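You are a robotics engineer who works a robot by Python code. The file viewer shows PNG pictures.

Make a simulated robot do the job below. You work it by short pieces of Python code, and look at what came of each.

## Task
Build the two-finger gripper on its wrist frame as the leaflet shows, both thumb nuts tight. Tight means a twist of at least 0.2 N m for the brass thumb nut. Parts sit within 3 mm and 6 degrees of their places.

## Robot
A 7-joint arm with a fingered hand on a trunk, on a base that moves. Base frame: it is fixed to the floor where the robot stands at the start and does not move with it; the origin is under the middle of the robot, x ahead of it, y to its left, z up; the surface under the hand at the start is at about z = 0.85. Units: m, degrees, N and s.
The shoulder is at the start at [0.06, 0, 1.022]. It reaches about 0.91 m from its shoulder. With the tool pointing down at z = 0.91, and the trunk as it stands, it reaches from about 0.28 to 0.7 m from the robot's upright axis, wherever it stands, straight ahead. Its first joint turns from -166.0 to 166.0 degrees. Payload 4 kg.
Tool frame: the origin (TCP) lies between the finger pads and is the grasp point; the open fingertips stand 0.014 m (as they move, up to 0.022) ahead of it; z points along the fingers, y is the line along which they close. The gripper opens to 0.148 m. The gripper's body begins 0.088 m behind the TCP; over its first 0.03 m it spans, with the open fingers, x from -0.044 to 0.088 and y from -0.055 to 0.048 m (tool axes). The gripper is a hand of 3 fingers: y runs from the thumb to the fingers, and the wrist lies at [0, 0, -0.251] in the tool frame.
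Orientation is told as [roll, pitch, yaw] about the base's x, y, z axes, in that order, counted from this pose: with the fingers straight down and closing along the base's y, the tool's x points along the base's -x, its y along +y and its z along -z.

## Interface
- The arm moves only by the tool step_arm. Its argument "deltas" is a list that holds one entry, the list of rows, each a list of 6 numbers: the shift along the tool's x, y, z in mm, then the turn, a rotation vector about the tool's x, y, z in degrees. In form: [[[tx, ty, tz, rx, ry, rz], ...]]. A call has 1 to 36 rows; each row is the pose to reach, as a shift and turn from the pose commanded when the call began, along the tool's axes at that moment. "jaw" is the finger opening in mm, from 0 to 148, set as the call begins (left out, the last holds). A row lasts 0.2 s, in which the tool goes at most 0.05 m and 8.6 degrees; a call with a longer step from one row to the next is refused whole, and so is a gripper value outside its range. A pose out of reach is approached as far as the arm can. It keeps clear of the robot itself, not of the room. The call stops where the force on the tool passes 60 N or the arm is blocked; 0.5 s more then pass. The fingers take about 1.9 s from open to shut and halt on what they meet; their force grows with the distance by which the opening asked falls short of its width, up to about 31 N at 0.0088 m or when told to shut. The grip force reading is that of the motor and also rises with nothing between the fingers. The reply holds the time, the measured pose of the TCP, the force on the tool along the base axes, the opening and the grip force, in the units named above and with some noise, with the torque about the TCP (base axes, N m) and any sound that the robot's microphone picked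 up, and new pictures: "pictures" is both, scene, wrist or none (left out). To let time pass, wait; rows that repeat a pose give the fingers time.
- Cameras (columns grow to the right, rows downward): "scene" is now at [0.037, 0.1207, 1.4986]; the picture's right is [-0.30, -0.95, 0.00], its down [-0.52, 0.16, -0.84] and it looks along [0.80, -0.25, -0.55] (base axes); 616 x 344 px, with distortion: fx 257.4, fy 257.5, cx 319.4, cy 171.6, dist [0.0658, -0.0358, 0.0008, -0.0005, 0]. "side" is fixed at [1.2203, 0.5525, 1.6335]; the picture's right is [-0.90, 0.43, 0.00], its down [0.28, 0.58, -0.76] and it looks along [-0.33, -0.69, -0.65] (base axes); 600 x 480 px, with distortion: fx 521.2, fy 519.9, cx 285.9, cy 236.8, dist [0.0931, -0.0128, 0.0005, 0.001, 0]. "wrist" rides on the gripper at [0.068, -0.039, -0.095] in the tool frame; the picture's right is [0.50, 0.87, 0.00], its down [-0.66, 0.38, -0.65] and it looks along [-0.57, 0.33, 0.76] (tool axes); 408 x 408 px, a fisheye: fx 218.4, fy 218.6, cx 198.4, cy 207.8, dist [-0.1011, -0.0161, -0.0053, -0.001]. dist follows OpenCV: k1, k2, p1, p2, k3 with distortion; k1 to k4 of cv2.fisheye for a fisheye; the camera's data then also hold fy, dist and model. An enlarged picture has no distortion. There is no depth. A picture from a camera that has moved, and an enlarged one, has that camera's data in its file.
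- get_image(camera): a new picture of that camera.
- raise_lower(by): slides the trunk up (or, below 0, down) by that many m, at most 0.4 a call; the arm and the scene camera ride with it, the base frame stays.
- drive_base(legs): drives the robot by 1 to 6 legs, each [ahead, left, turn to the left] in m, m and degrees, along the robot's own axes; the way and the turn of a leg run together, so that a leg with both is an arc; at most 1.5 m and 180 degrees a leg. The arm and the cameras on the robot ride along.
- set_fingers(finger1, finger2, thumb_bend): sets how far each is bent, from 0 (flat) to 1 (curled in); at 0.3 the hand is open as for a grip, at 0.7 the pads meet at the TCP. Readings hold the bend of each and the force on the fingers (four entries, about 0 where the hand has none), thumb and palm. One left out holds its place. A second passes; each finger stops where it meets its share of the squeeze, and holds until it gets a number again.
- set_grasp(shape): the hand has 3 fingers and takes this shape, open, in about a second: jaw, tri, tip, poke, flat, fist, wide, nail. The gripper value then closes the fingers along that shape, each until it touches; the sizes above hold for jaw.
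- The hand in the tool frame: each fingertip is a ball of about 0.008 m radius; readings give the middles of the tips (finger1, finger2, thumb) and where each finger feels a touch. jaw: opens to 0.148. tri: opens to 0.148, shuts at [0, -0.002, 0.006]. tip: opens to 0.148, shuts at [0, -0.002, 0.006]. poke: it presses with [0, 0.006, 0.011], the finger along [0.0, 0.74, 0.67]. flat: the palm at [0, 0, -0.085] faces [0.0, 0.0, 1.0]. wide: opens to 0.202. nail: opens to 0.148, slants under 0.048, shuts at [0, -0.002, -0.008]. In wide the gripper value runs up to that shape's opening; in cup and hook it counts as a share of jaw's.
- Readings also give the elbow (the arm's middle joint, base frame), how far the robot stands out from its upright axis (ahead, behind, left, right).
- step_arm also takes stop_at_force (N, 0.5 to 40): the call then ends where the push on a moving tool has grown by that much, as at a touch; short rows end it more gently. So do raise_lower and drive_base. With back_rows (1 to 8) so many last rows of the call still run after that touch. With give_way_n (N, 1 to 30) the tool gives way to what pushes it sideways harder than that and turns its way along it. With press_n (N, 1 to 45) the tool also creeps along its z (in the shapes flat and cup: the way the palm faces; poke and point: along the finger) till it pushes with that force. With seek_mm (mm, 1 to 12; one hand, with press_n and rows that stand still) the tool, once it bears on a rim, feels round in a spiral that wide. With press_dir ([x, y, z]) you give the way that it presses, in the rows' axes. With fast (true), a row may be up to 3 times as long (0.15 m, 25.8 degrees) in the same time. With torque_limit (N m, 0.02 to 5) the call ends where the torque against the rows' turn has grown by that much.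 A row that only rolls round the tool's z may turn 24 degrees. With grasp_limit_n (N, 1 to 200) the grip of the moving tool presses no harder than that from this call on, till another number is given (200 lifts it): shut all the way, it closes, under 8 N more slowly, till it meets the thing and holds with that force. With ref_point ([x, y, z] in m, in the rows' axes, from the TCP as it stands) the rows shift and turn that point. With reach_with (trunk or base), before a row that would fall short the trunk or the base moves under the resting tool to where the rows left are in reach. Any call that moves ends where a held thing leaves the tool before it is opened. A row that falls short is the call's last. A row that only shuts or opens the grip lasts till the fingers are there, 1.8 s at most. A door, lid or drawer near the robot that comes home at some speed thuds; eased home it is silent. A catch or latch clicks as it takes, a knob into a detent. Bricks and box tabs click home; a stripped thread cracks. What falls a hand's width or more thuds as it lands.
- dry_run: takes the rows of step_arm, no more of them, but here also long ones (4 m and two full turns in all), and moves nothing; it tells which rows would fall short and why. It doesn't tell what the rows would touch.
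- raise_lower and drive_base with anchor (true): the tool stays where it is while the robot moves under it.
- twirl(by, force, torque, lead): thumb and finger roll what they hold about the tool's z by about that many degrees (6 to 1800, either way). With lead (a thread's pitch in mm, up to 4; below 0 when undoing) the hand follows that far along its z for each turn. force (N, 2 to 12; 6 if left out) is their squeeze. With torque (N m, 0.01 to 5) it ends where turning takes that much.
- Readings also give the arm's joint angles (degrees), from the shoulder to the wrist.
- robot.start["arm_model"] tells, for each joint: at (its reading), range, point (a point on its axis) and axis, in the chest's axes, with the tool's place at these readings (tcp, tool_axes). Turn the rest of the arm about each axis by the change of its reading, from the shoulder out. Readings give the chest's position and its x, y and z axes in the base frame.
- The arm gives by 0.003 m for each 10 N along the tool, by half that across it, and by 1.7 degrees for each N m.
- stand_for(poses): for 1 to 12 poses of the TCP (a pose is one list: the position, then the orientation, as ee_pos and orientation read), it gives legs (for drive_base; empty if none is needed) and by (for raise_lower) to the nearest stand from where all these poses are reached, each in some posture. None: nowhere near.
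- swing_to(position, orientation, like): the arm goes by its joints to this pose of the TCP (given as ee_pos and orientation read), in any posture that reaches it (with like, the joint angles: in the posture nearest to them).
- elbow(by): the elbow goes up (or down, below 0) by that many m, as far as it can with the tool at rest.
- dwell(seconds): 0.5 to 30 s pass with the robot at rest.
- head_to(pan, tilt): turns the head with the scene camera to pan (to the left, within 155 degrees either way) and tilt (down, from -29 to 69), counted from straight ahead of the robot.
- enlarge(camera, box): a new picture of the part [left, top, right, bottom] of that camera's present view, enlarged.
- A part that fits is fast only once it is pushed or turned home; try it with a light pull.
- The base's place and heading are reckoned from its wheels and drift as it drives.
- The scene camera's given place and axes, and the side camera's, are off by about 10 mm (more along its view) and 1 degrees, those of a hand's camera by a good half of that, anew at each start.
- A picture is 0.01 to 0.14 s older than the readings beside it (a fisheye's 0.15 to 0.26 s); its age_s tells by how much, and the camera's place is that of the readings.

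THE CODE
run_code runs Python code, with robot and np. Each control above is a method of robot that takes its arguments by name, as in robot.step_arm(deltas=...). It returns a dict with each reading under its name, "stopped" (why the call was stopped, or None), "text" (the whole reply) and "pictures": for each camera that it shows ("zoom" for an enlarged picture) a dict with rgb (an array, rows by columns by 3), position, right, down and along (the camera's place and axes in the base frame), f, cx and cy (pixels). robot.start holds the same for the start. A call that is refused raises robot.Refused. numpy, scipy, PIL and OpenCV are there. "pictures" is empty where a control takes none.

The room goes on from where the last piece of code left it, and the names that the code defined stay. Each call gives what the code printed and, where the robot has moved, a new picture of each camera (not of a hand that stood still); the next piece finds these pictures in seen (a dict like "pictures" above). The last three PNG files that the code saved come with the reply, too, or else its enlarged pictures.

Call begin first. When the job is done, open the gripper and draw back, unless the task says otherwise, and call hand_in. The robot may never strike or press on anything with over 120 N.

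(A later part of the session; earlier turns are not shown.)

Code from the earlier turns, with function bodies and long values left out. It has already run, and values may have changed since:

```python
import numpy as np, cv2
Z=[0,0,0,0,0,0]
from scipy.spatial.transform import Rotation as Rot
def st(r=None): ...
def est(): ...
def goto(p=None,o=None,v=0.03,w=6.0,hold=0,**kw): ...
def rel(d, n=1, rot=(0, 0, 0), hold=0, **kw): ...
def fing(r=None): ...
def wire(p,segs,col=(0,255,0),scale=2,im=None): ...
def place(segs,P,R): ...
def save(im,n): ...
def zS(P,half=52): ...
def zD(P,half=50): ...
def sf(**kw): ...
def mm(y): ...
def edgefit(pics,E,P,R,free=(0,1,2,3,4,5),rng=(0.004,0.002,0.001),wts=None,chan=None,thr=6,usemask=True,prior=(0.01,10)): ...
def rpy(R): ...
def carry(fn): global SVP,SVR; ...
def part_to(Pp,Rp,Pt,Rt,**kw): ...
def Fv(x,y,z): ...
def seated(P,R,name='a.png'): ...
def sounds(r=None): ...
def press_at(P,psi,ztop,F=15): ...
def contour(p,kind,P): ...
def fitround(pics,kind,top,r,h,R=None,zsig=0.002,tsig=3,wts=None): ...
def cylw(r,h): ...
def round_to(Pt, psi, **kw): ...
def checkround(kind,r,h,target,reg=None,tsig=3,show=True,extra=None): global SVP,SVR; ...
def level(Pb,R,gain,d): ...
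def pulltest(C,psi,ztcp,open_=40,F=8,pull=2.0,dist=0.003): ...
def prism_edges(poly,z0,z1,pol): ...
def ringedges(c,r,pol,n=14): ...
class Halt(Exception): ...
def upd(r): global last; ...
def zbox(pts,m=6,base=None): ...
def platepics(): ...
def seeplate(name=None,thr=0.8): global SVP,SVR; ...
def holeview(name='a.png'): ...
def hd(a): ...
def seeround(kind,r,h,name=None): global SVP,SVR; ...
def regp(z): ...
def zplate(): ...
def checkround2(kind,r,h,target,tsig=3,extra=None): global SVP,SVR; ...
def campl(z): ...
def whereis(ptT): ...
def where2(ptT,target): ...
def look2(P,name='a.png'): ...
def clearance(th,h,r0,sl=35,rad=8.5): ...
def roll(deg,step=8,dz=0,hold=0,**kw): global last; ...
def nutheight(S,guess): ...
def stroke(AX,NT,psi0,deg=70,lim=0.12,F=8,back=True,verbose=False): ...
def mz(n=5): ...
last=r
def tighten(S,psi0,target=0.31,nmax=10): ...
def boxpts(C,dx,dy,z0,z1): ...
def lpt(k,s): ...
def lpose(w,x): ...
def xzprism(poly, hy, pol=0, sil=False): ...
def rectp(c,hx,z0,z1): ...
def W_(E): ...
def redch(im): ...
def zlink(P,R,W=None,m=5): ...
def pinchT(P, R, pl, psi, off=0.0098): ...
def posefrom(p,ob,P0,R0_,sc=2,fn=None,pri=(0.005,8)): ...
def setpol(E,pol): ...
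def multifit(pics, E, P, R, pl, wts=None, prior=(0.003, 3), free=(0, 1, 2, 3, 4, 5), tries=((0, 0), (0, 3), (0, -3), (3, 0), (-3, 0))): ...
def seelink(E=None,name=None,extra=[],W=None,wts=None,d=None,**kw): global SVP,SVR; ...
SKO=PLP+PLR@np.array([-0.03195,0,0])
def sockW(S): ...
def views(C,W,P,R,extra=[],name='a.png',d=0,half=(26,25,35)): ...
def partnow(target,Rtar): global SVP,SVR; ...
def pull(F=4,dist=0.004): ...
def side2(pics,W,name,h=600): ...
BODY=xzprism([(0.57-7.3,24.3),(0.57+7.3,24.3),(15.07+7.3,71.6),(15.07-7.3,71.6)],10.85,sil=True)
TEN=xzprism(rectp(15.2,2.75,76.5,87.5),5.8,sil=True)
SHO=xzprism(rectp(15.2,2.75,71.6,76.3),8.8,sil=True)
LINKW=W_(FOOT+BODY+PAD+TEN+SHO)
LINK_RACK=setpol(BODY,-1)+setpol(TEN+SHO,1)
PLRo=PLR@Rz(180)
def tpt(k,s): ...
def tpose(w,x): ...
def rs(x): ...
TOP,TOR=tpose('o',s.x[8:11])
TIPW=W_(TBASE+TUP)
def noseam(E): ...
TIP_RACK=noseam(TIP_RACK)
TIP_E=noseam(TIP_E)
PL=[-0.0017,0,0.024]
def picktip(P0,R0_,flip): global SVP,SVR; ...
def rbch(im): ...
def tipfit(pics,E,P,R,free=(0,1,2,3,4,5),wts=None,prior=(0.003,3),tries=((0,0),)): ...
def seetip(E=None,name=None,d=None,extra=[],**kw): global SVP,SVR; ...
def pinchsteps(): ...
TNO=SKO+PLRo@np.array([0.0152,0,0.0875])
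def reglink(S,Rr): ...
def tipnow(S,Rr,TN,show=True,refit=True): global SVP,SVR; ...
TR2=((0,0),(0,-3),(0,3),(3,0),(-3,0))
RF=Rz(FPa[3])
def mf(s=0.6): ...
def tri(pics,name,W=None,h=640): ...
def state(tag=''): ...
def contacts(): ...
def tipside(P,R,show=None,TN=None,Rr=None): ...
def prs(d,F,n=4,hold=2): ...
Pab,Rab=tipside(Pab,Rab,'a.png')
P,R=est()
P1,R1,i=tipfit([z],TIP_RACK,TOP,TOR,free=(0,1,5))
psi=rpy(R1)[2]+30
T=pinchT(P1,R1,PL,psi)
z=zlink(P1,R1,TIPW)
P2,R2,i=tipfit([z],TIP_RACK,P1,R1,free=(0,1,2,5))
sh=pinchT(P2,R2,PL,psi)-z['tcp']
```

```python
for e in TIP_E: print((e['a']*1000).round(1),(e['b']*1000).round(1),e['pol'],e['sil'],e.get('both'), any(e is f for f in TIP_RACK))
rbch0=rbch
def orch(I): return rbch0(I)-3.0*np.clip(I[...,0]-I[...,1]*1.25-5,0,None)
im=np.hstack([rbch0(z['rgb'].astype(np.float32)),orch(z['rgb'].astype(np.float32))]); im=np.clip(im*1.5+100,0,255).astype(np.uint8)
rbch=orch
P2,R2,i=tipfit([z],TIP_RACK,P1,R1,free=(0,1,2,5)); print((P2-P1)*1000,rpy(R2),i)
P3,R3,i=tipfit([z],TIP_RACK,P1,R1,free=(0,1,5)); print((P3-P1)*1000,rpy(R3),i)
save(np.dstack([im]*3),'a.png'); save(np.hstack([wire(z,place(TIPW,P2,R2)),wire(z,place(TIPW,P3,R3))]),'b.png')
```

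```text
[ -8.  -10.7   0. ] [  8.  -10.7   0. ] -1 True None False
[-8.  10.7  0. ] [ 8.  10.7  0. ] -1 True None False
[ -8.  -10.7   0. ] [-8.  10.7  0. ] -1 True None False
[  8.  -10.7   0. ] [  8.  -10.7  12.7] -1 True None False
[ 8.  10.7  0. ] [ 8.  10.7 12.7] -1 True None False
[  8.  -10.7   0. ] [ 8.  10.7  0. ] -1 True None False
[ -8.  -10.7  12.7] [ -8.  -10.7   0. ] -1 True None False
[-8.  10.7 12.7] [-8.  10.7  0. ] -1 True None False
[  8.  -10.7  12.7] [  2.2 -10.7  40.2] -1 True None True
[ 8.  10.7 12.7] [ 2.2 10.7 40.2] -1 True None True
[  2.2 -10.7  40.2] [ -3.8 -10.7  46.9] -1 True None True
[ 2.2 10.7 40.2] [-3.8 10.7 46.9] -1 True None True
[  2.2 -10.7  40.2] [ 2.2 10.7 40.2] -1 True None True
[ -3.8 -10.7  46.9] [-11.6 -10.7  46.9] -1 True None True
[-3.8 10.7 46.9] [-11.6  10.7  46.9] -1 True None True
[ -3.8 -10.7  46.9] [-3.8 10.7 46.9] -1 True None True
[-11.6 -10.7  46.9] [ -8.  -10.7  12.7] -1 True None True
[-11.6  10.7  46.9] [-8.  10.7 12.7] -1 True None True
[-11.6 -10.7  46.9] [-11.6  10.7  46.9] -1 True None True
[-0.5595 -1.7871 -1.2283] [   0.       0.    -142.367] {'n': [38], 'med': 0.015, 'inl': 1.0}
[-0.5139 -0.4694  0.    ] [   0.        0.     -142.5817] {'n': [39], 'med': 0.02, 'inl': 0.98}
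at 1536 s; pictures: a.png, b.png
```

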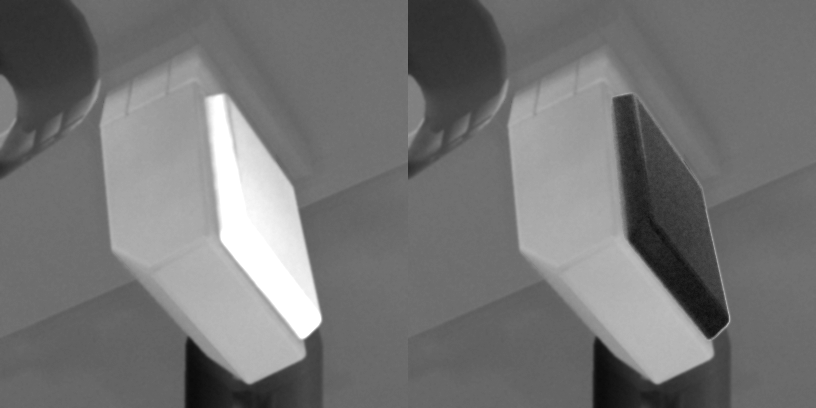

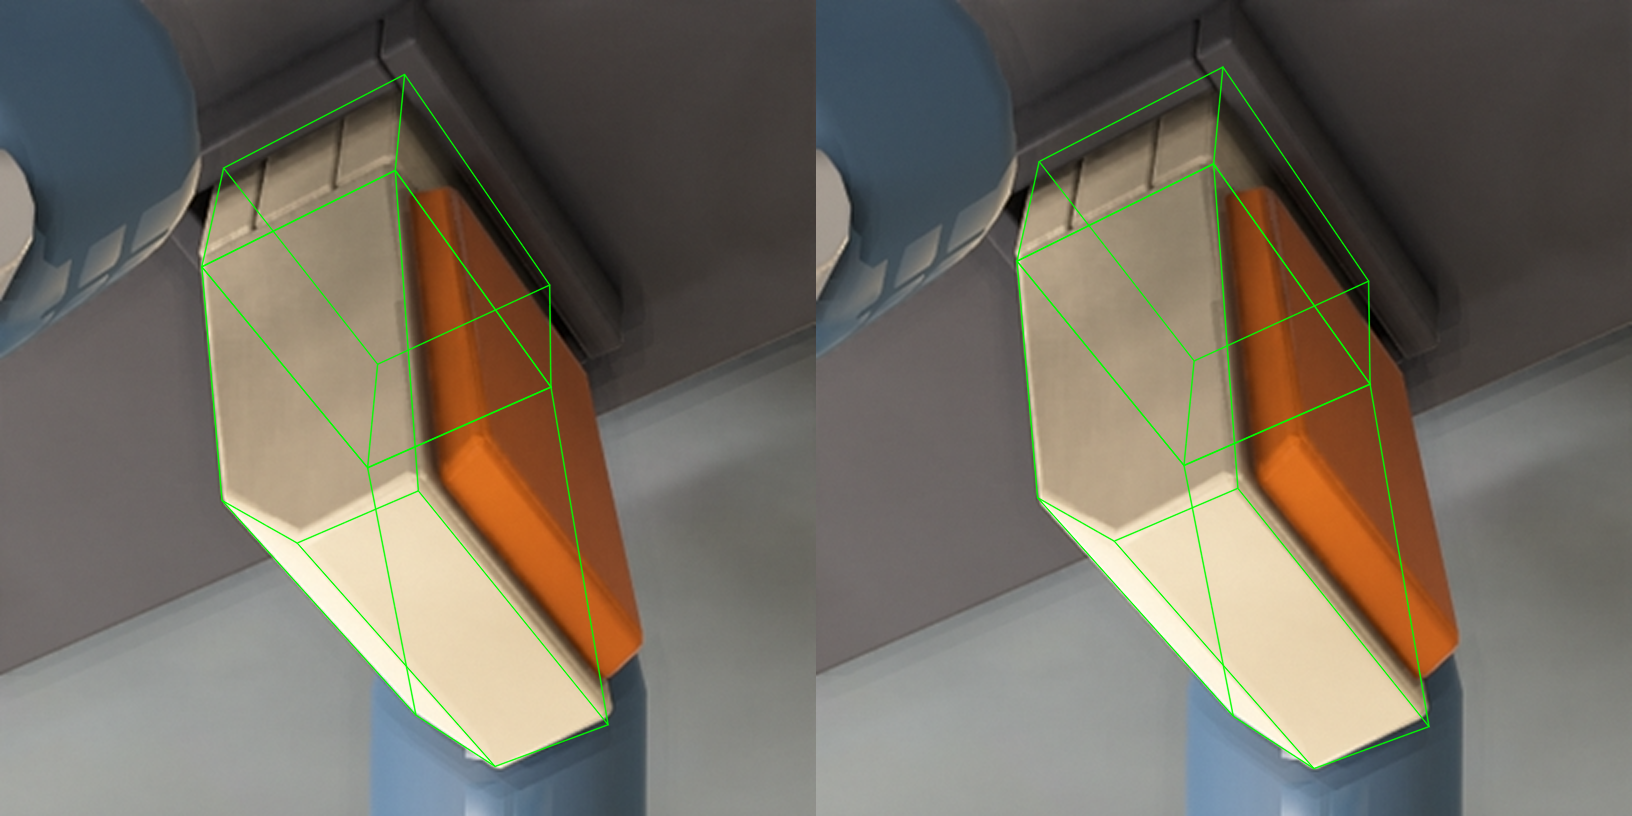

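```python
SVP,SVR=P3,R3
sh=pinchT(P3,R3,PL,psi)-z['tcp']; print('want tcp shift (frame axes)',RF.T@sh*1000)
if np.linalg.norm(sh[:2])>0.0006: rel([sh[0]*0.8,sh[1]*0.8,0],3)
upd(robot.step_arm(deltas=[[Z]],grasp_limit_n=12))
for bnd in (0.615,0.628,0.638,0.647,0.656):
    sf(finger2=bnd,thumb_bend=bnd); fing()
    if min(last['finger forces'][1],last['finger forces'][4])>5.0: break
print(mf())
z=seetip(TIP_RACK,'a.png',prior=(0.0015,3))
Pt,Rt=est()
for t in last.get('touch') or []:
    if t is not None and not isinstance(t,str): print('contact in part',(SVR.T@(Pt+Rt@np.array(t)-SVP)*1000).round(1))
```

```text
want tcp shift (frame axes) [ 0.2102 -0.8905 -0.4283]
w 0.0334 gf 0.1 ff [0.1, 0.1, 0.1, 0.0, 0.0, 0.1] tips [[27.0, 14.7, 6.2], [-21.2, 12.9, 6.2], [-0.7, -25.3, 5.4]] bend [0.58, 0.61, 0.61] ['mean force: [0.37, 0.03, 0.15]']
w 0.0318 gf 0.1 ff [0.1, 0.1, 0.0, 0.1, 0.0, 0.0] tips [[27.0, 14.7, 6.2], [-19.8, 11.6, 6.2], [0.5, -22.8, 5.7]] bend [0.58, 0.62, 0.62] ['mean force: [-0.21, -0.17, -0.14]']
w 0.0302 gf 0.3 ff [0.0, 0.5, 0.0, 0.1, 0.4, 0.0] tips [[27.0, 14.7, 6.2], [-17.5, 11.2, 6.4], [1.7, -20.7, 5.7]] bend [0.58, 0.63, 0.63] ['mean force: [0.25, 0.03, -0.04]', 'touch: [-, [-0.0153, 0.0044, 0.0056], [-0.0041, -0.0149, 0.0063]]']
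w 0.0301 gf 1.7 ff [0.1, 1.3, 0.0, 0.0, 1.3, 0.0] tips [[27.0, 14.7, 6.2], [-18.5, 10.7, 6.3], [1.7, -20.7, 5.7]] bend [0.58, 0.63, 0.63] ['mean force: [-0.24, -0.02, 0.69]', 'touch: [-, [-0.0137, 0.0042, 0.0059], [-0.0029, -0.0149, 0.0058]]']
w 0.0278 gf 4.9 ff [0.0, 5.5, 0.0, 0.0, 4.8, 0.0] tips [[27.0, 14.7, 6.2], [-17.9, 9.2, 7.0], [0.0, -18.0, 6.7]] bend [0.58, 0.63, 0.64] ['mean force: [-0.97, 0.22, 1.44]', 'touch: [-, [-0.0152, 0.0053, 0.0072], [-0.0031, -0.0122, 0.0059]]']
[-0.37 -0.87  0.82]
part [ 0.4193 -0.3567  0.8531] rpy [ -3.52   0.27 177.51] in tool [-11.29  -4.7   32.06] {'n': [28], 'med': 0.033, 'inl': 0.97}
contact in part [-2.8  8.6 25.2]
contact in part [ -3.3 -13.5  25.4]
at 1543 s; pictures: scene, wrist, side, a.png
```

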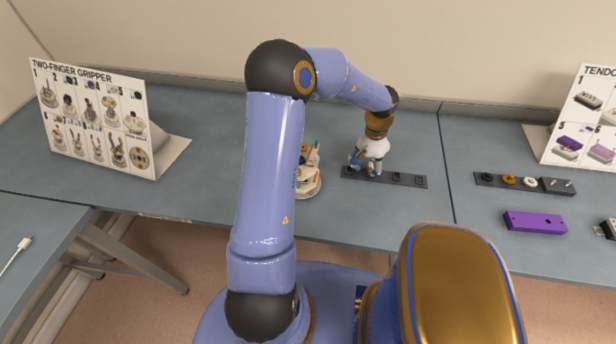

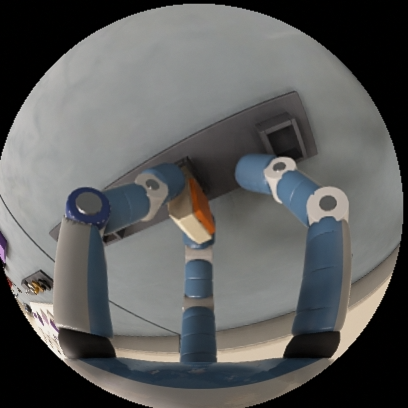

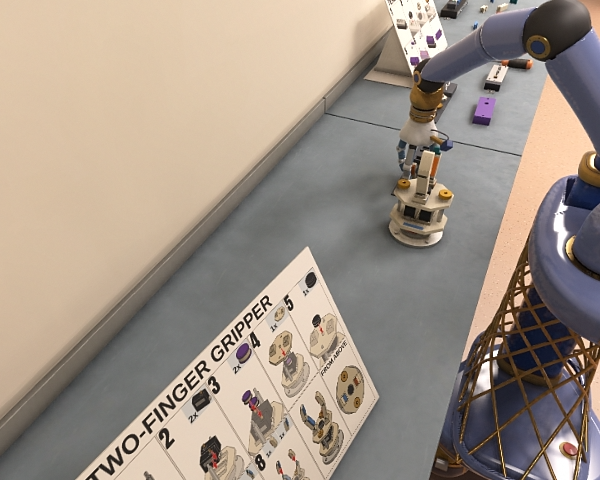

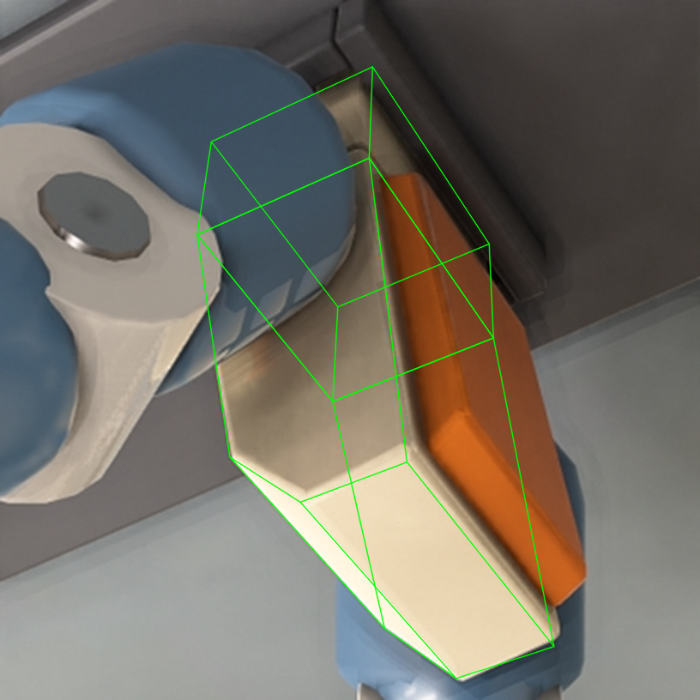

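```python
carry(lambda: rel([0,0,0.014],10,stop_at_force=3)); print(mf()); fing()
carry(lambda: rel([0,0,0.03],8,stop_at_force=3)); print(mf()); fing()
z=seetip(TIP_E,'a.png',tries=TR2,prior=(0.002,3))
Pt,Rt=est()
for t in last.get('touch') or []:
    if t is not None and not isinstance(t,str): print('contact in part',(SVR.T@(Pt+Rt@np.array(t)-SVP)*1000).round(1))
```

```text
[ 0.21 -0.16  0.19]
w 0.0277 gf 5.6 ff [0.0, 5.5, 0.0, 0.0, 5.5, 0.0] tips [[27.0, 14.7, 6.2], [-19.2, 10.1, 8.0], [0.2, -18.3, 5.0]] bend [0.58, 0.62, 0.64] ['mean force: [0.26, 0.0, 0.19]', 'touch: [-, [-0.0147, 0.0052, 0.0065], [-0.0032, -0.0129, 0.0051]]']
[0.04 0.5  0.07]
w 0.0277 gf 5.3 ff [0.0, 5.5, 0.1, 0.1, 5.6, 0.0] tips [[27.0, 14.7, 6.2], [-19.2, 10.1, 8.0], [0.2, -18.3, 5.0]] bend [0.58, 0.62, 0.64] ['mean force: [-0.28, 0.42, 0.07]', 'touch: [-, [-0.0156, 0.005, 0.0077], [-0.0027, -0.0127, 0.0056]]']
part [ 0.4173 -0.3575  0.896 ] rpy [ -4.26  -2.57 175.01] in tool [-13.04  -5.23  32.6 ] {'n': [48], 'med': 0.031, 'inl': 1.0}
contact in part [-2.7  8.  25.7]
contact in part [ -3.3 -13.9  26.2]
at 1548 s; pictures: scene, wrist, side, a.png
```

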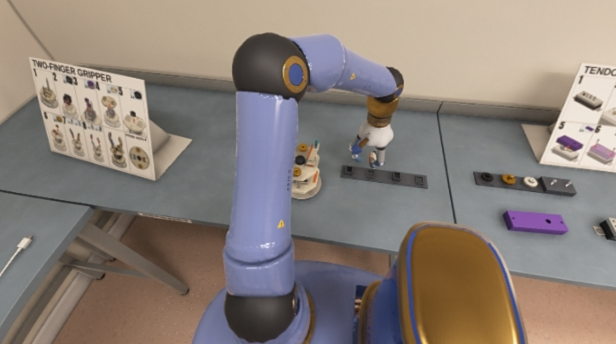

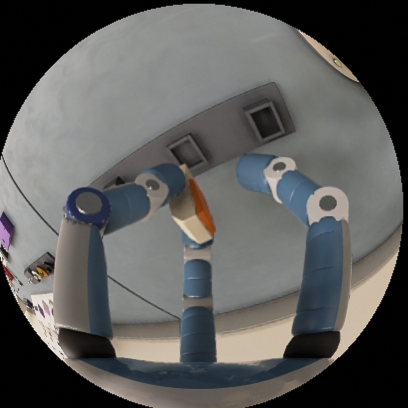

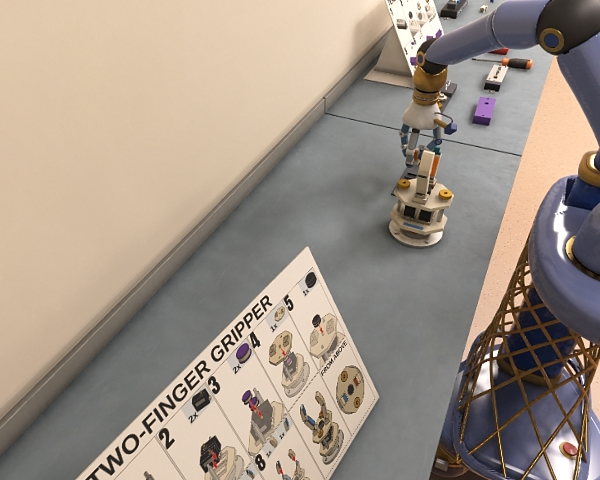

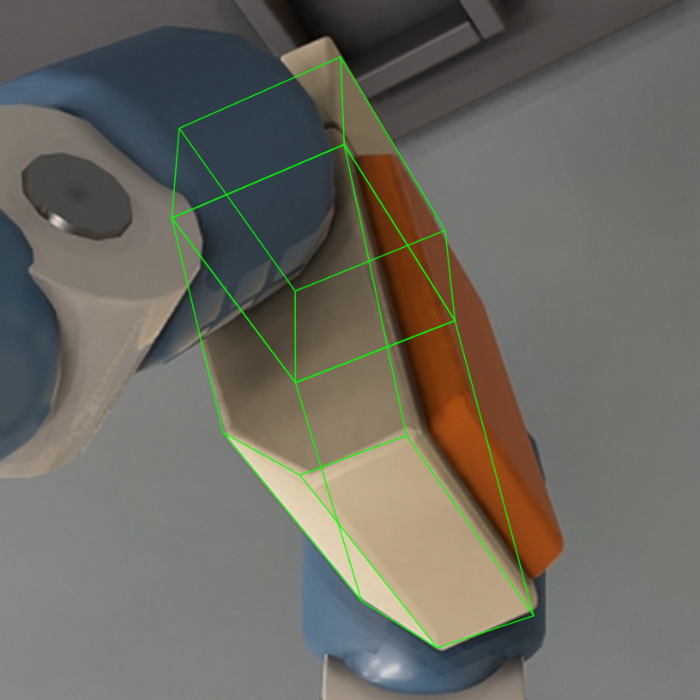

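```python
P,R=est()
carry(lambda: goto(P+[0,0,1.078-SVP[2]],R,v=0.03,stop_at_force=3)); fing()
Rt_=PLRo
tgt=TNO+[0,0,0.028]
carry(lambda: goto(est()[0]+(tgt-SVP),est()[1],v=0.03,stop_at_force=3)); print(mf()); fing(); st()
TN_=TNO
zl,dl=reglink(SKO,PLRo)
C=SVP+[0,0,0.015]; a=zS(C,40); b=zD(C,44); z=zlink(SVP,SVR,TIPW)
z['position']=z['position']+dl; z['tcp']=z['tcp']+dl
for pics,nm in (([a,b],'ab'),([z],'z'),([a,b,z],'abz')):
    P_,R_,i=tipfit(pics,TIP_E,SVP+RF@np.array([0,0.003,0.002]),SVR,prior=(0.004,5),tries=TR2)
    print(nm,(RF.T@(P_-TNO)*1000).round(2),rpy(PLRo.T@R_).round(1),i)
W=place(TIPW,P_,R_)+place(W_(TEN+SHO),SKO,PLRo)
save(np.hstack([wire(a,W,scale=2.5)[:860,450:1100],wire(b,W,scale=1.8)[:860,290:790],wire(z,W,scale=860/408)[:860]]),'a.png')
save(wire(zl,place(LINKW,SKO-dl,PLRo)),'b.png')
```

```text
w 0.0277 gf 4.7 ff [0.0, 5.5, 0.0, 0.0, 5.5, 0.0] tips [[27.0, 14.7, 6.2], [-19.2, 10.1, 8.0], [0.2, -18.3, 5.0]] bend [0.58, 0.62, 0.64] ['touch: [-, [-0.0162, 0.0051, 0.0067], [-0.0026, -0.0133, 0.0062]]']
[-0.12  0.07 -0.06]
w 0.0277 gf 5.7 ff [0.0, 5.5, 0.1, 0.1, 5.6, 0.0] tips [[27.0, 14.7, 6.2], [-19.2, 10.1, 8.0], [0.2, -18.3, 5.0]] bend [0.58, 0.62, 0.64] ['mean force: [-0.14, -0.02, -0.06]', 'touch: [-, [-0.0152, 0.0049, 0.0068], [-0.0029, -0.0124, 0.0053]]']
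t 1564.0 pos [0.5136, -0.1901, 1.1099] ori [-0.3, -0.3, -113.0] F [0.9, 0.6, -0.3] M [0.01, -0.03, 0.0] w 0.0277 gf 5.7 q [55.3, 3.1, -37.2, 100.8, 1.5, 76.7, -31.6]
reg link [ 0.3  -2.53 -7.09] {'n': [73], 'med': 0.039, 'inl': 0.89}
ab [ 1.07  3.15 32.13] [-7.1 -3.5 -7.5] {'n': [53, 38], 'med': 0.068, 'inl': 0.9}
z [10.67 15.24 57.19] [-1.2  3.  -4.7] {'n': [23], 'med': 0.03, 'inl': 0.93}
abz [ 1.35  3.19 31.97] [-7.2 -3.1 -6.6] {'n': [51, 38, 17], 'med': 0.046, 'inl': 0.88}
at 1564 s; pictures: scene, wrist, side, b.png
```

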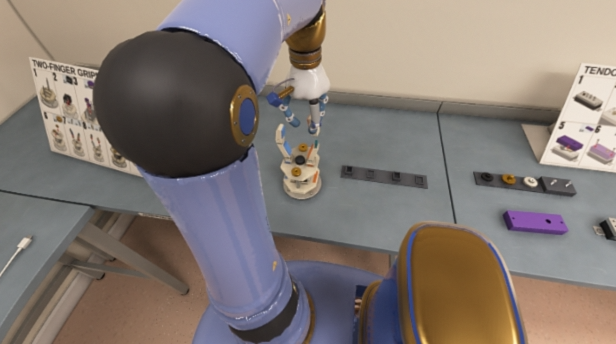

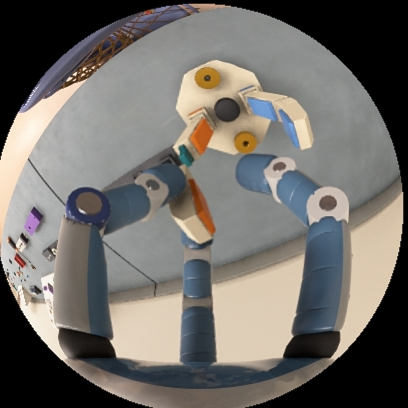

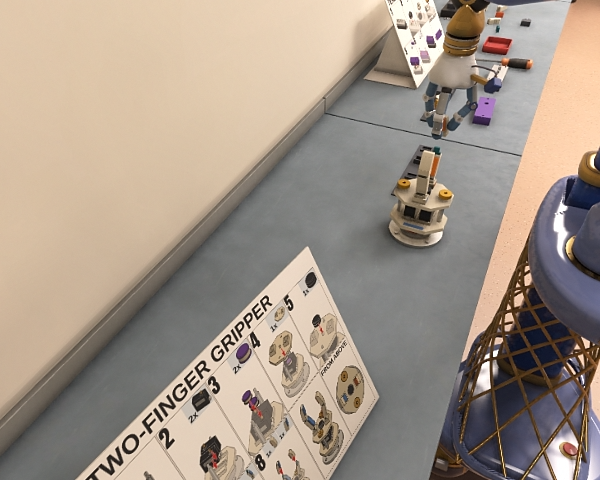

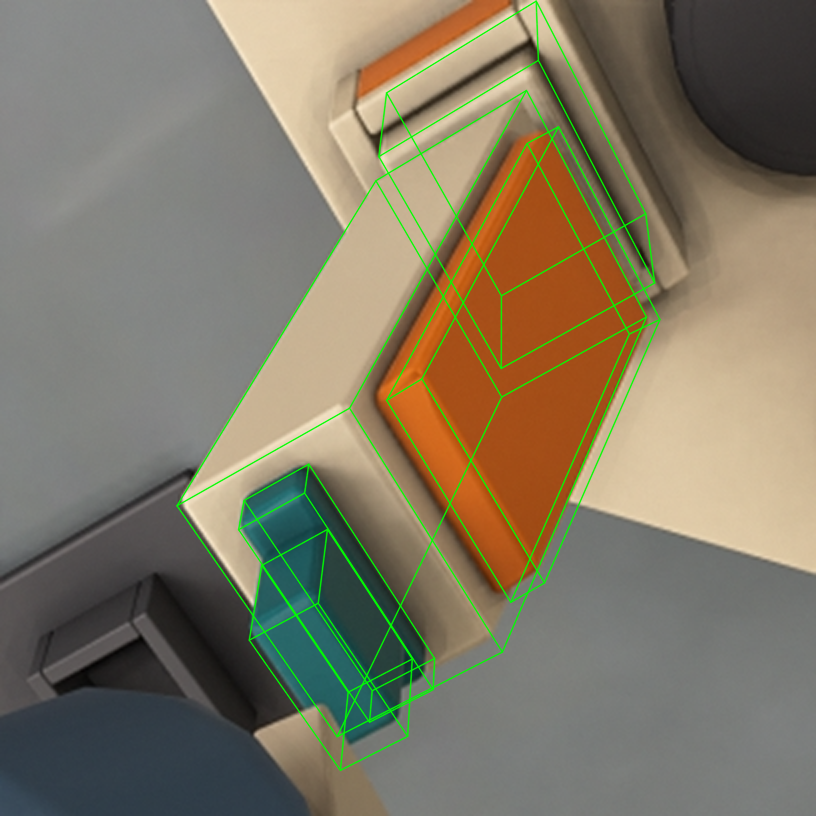

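```python
def reglink2(S,Rr,show=None):
    zz=zlink(S,Rr,W_(BODY+TEN)); P,R,i=edgefit([zz],LINK_RACK,S,Rr,free=(0,1),chan=redch,thr=10,rng=(0.0015,0.001,0.0006),prior=(0.001,0.3)); d=S-P; print('reg link',(RF.T@d*1000).round(2),i)
    if show: save(np.hstack([wire(zz,place(LINKW,S,Rr)),wire(zz,place(LINKW,P,Rr))]),show)
    return zz,d
zl,dl=reglink2(SKO,PLRo,'b.png')
z=zlink(SVP,SVR,TIPW); z['position']=z['position']+dl; z['tcp']=z['tcp']+dl
P0_,R0_=P_,R_
for pics,nm in (([a,b],'ab'),([z],'z'),([a,b,z],'abz')):
    P_,R_,i=tipfit(pics,TIP_E,P0_,R0_,prior=(0.002,3),tries=TR2)
    print(nm,(RF.T@(P_-TNO)*1000).round(2),rpy(PLRo.T@R_).round(1),i)
W=place(TIPW,P_,R_)+place(W_(TEN+SHO),SKO,PLRo)
save(np.hstack([wire(a,W,scale=2.5)[:860,500:1050],wire(b,W,scale=1.8)[:860,320:760],wire(z,W,scale=860/408)[:860]]),'a.png')
```

```text
reg link [ 0.83 -0.04  0.  ] {'n': [77], 'med': 0.038, 'inl': 0.95}
ab [ 1.09  3.14 32.14] [-7.1 -3.5 -7.6] {'n': [54, 38], 'med': 0.062, 'inl': 0.89}
z [ 0.45  2.67 29.99] [-7.8 -3.5 -6.9] {'n': [49], 'med': 0.027, 'inl': 0.98}
abz [ 1.03  3.12 31.66] [-6.8 -3.8 -6. ] {'n': [54, 37, 46], 'med': 0.107, 'inl': 0.78}
at 1564 s; pictures: b.png, a.png
```

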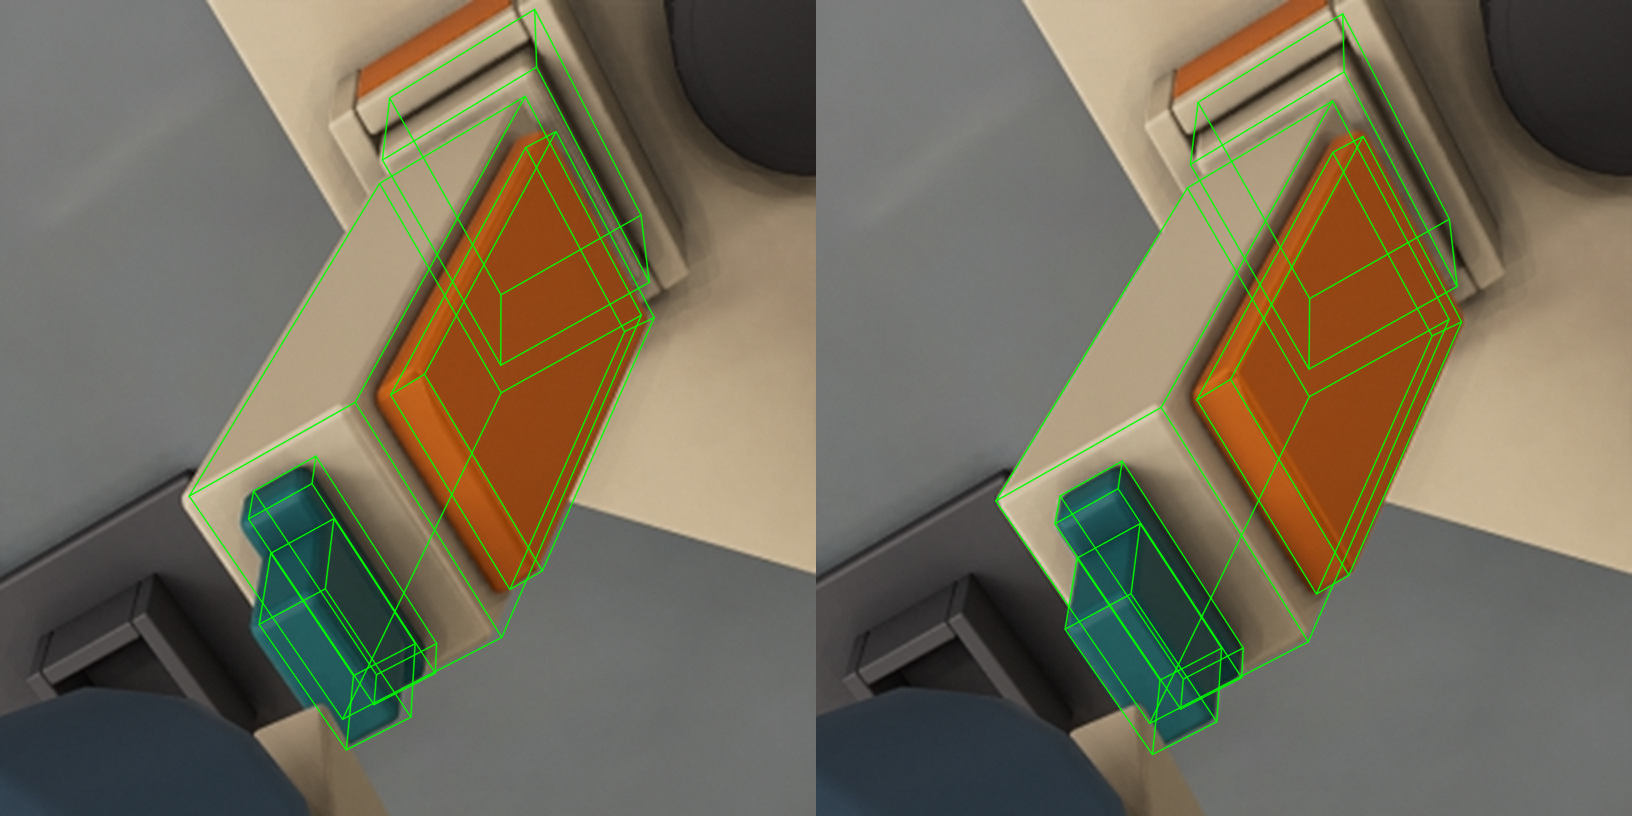

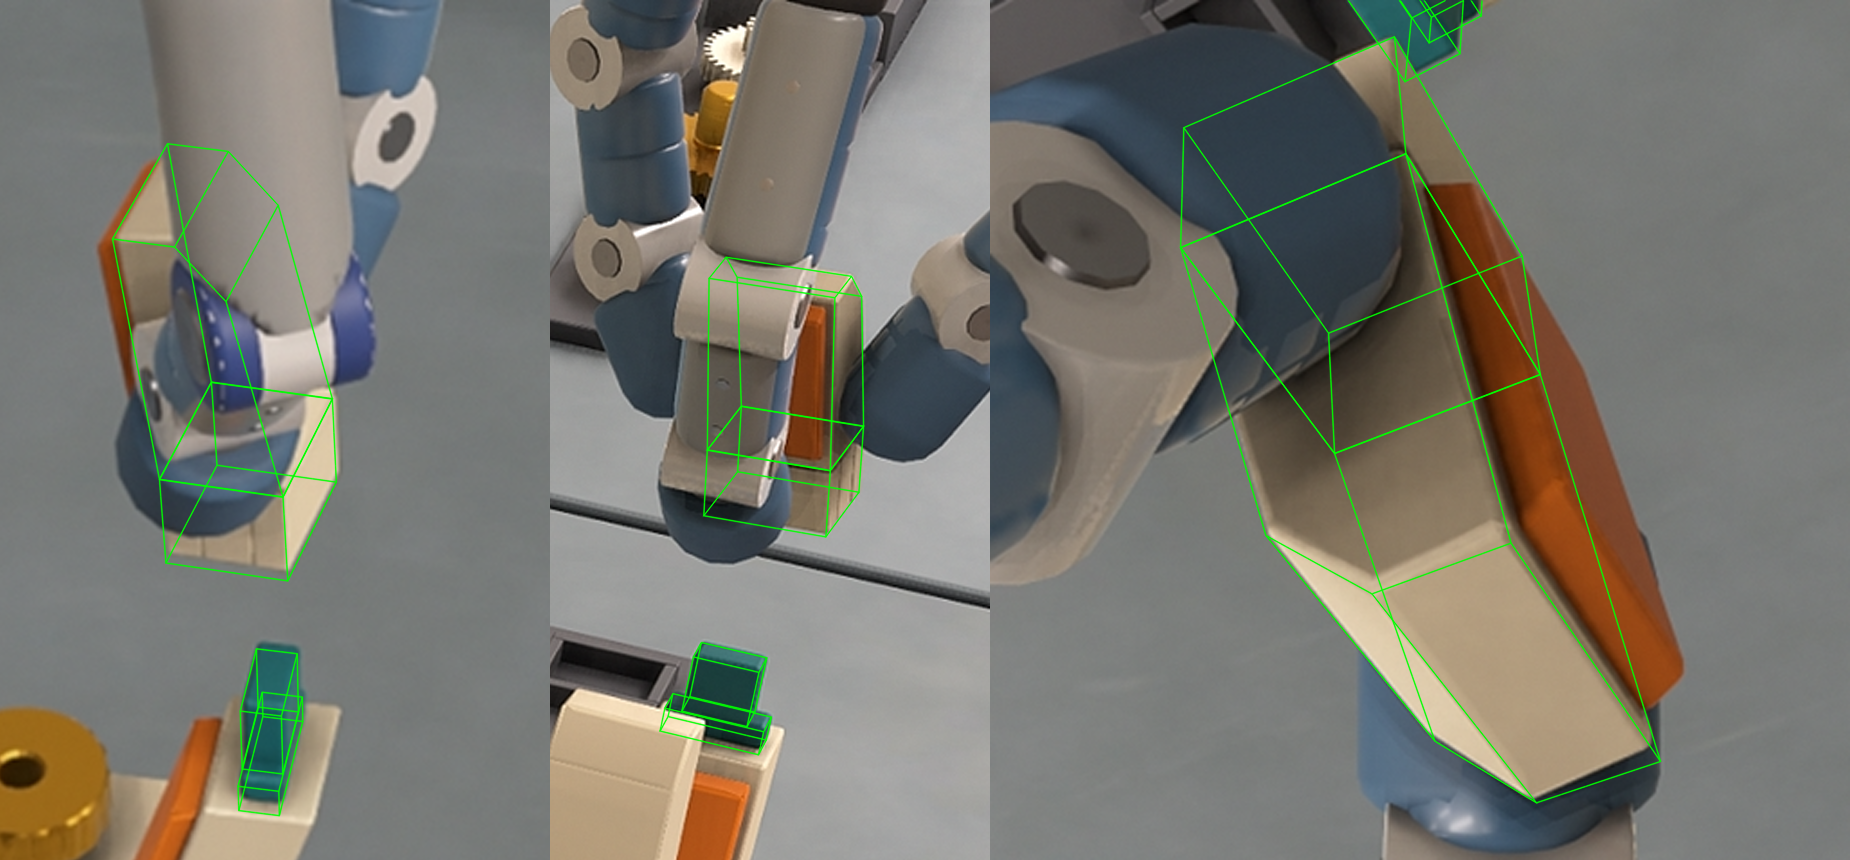

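```python
Pz,Rz_,i=tipfit([z],TIP_E,P0_,R0_,prior=(0.002,3),tries=TR2)
SVP=Pz-dl; SVR=PLRo@Rot.from_euler('xyz',[-7.4,-3.5,-7.0],degrees=True).as_matrix()
# where the fixed cameras see the orange link
a2=zS(TNO-[0,0,0.01],40); b2=zD(TNO-[0,0,0.01],44)
Pl,Rl,i=edgefit([a2,b2],LINK_RACK,SKO,PLRo,free=(0,1,2),chan=redch,thr=10,rng=(0.002,0.001,0.0006),prior=(0.002,0.3)); dab=Pl-SKO; print('fixed cams see link at',RF.T@dab*1000,i)
carry(lambda: part_to(SVP,SVR,TNO-dl+[0,0,0.009],PLRo,v=0.01,w=4,stop_at_force=1.5)); print(mf()); st(); fing()
def meas(show='a.png',reg=True):
    global dl,SVP,SVR
    if reg: zl,dl=reglink2(SKO,PLRo)
    C=SVP+[0,0,0.012]; a=zS(C,40); b=zD(C,44); z=zlink(SVP,SVR,TIPW); z['position']=z['position']+dl; z['tcp']=z['tcp']+dl
    a['position']=a['position']-dab; b['position']=b['position']-dab
    out={}
    for pics,nm in (([a,b],'ab'),([z],'z'),([a,b,z],'abz')):
        P_,R_,i=tipfit(pics,TIP_E,SVP+dl,SVR,prior=(0.002,3),tries=TR2); out[nm]=(P_,R_)
        print(nm,(RF.T@(P_-TNO)*1000).round(2),rpy(PLRo.T@R_).round(1),i)
    W=place(TIPW,P_,R_)+place(W_(TEN+SHO),SKO,PLRo)
    if show: save(np.hstack([wire(a,W,scale=2.5)[:860,500:1050],wire(b,W,scale=1.8)[:860,320:760],wire(z,W,scale=860/408)[:860]]),show)
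    return out
out=meas()
```

```text
fixed cams see link at [-0.296   0.1076  0.6594] {'n': [103, 99], 'med': 0.111, 'inl': 0.77}
[-0.24 -0.31 -0.18]
t 1566.0 pos [0.5109, -0.1881, 1.0902] ori [7.6, -2.0, -106.0] F [-0.4, 0.3, 0.0] M [0.06, 0.01, -0.02] w 0.0277 gf 5.2 q [55.1, -3.4, -37.2, 110.7, 1.2, 64.8, -38.7]
w 0.0277 gf 5.2 ff [0.0, 5.5, 0.1, 0.0, 5.4, 0.0] tips [[27.0, 14.7, 6.2], [-19.2, 10.1, 8.0], [0.2, -18.3, 5.0]] bend [0.58, 0.62, 0.64] ['mean force: [0.0, -0.39, -0.18]', 'touch: [-, [-0.0168, 0.0046, 0.0075], [-0.0032, -0.0132, 0.0056]]']
reg link [0.08 0.   0.  ] {'n': [70], 'med': 0.031, 'inl': 0.97}
ab [-2.   -0.25 10.57] [ 1.6 -3.8  0.7] {'n': [39, 52], 'med': 0.084, 'inl': 0.88}
z [-0.14 -0.11  8.85] [-0.6 -0.1 -0.1] {'n': [51], 'med': 0.022, 'inl': 0.96}
abz [ 0.29  0.41 10.37] [ 0.7 -0.7  0.3] {'n': [41, 49, 47], 'med': 0.054, 'inl': 0.89}
at 1566 s; pictures: scene, wrist, side, a.png
```

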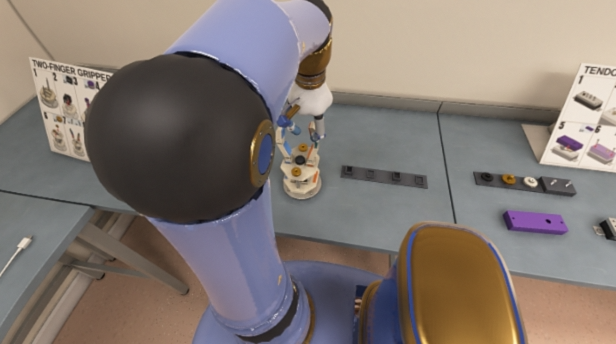

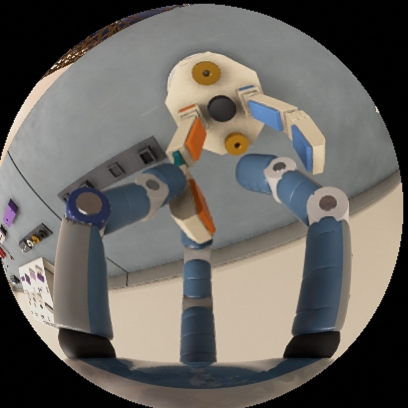

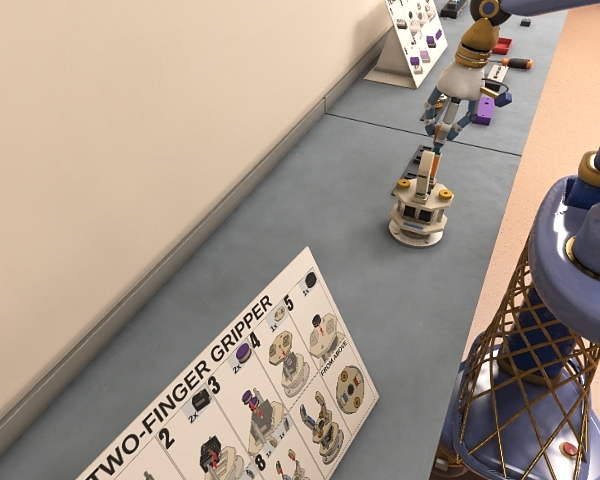

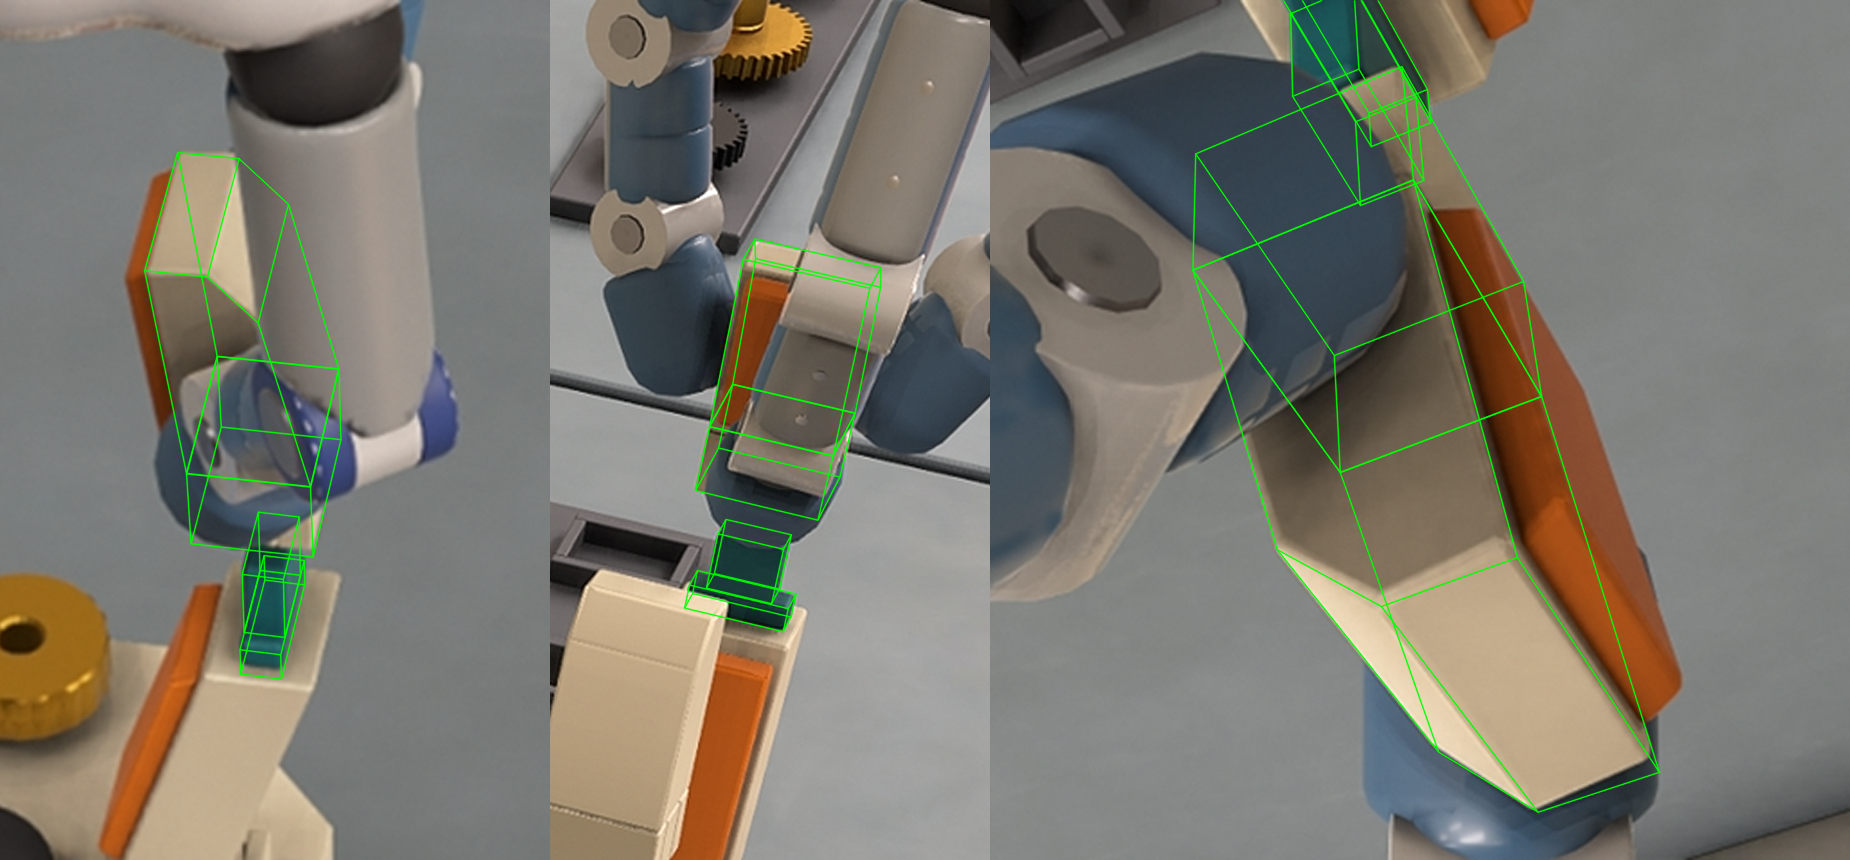

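```python
SVP=(out['z'][0]+out['abz'][0])/2-dl; SVR=PLRo.copy()
carry(lambda: part_to(SVP,SVR,TNO-dl+[0,0,0.0022],PLRo,v=0.005,w=4,stop_at_force=1.2)); print(mf()); st(); fing()
out=meas()
```

```text
[-0.07  0.09 -0.18]
t 1567.4 pos [0.5103, -0.1893, 1.0824] ori [7.6, -2.0, -106.0] F [0.4, -0.2, -0.4] M [-0.01, -0.03, -0.01] w 0.0277 gf 5.6 q [55.2, -3.0, -37.3, 111.8, 1.5, 63.4, -39.0]
w 0.0277 gf 5.6 ff [0.1, 5.5, 0.0, 0.0, 5.6, 0.0] tips [[27.0, 14.7, 6.2], [-19.2, 10.1, 8.0], [0.2, -18.3, 5.0]] bend [0.58, 0.62, 0.64] ['mean force: [-0.11, 0.03, -0.18]', 'touch: [-, [-0.0163, 0.0044, 0.0069], [-0.0029, -0.0131, 0.0059]]']
reg link [0.4  0.61 0.  ] {'n': [49], 'med': 0.056, 'inl': 0.96}
ab [0.61 0.07 2.45] [ 1.  -0.3  1.7] {'n': [46, 51], 'med': 0.08, 'inl': 0.89}
z [0.15 0.22 1.9 ] [-0.4  0.  -0.1] {'n': [45], 'med': 0.023, 'inl': 0.96}
abz [0.27 0.4  2.71] [ 0.7 -0.5  0.1] {'n': [43, 50, 44], 'med': 0.052, 'inl': 0.87}
at 1567 s; pictures: scene, wrist, side, a.png
```

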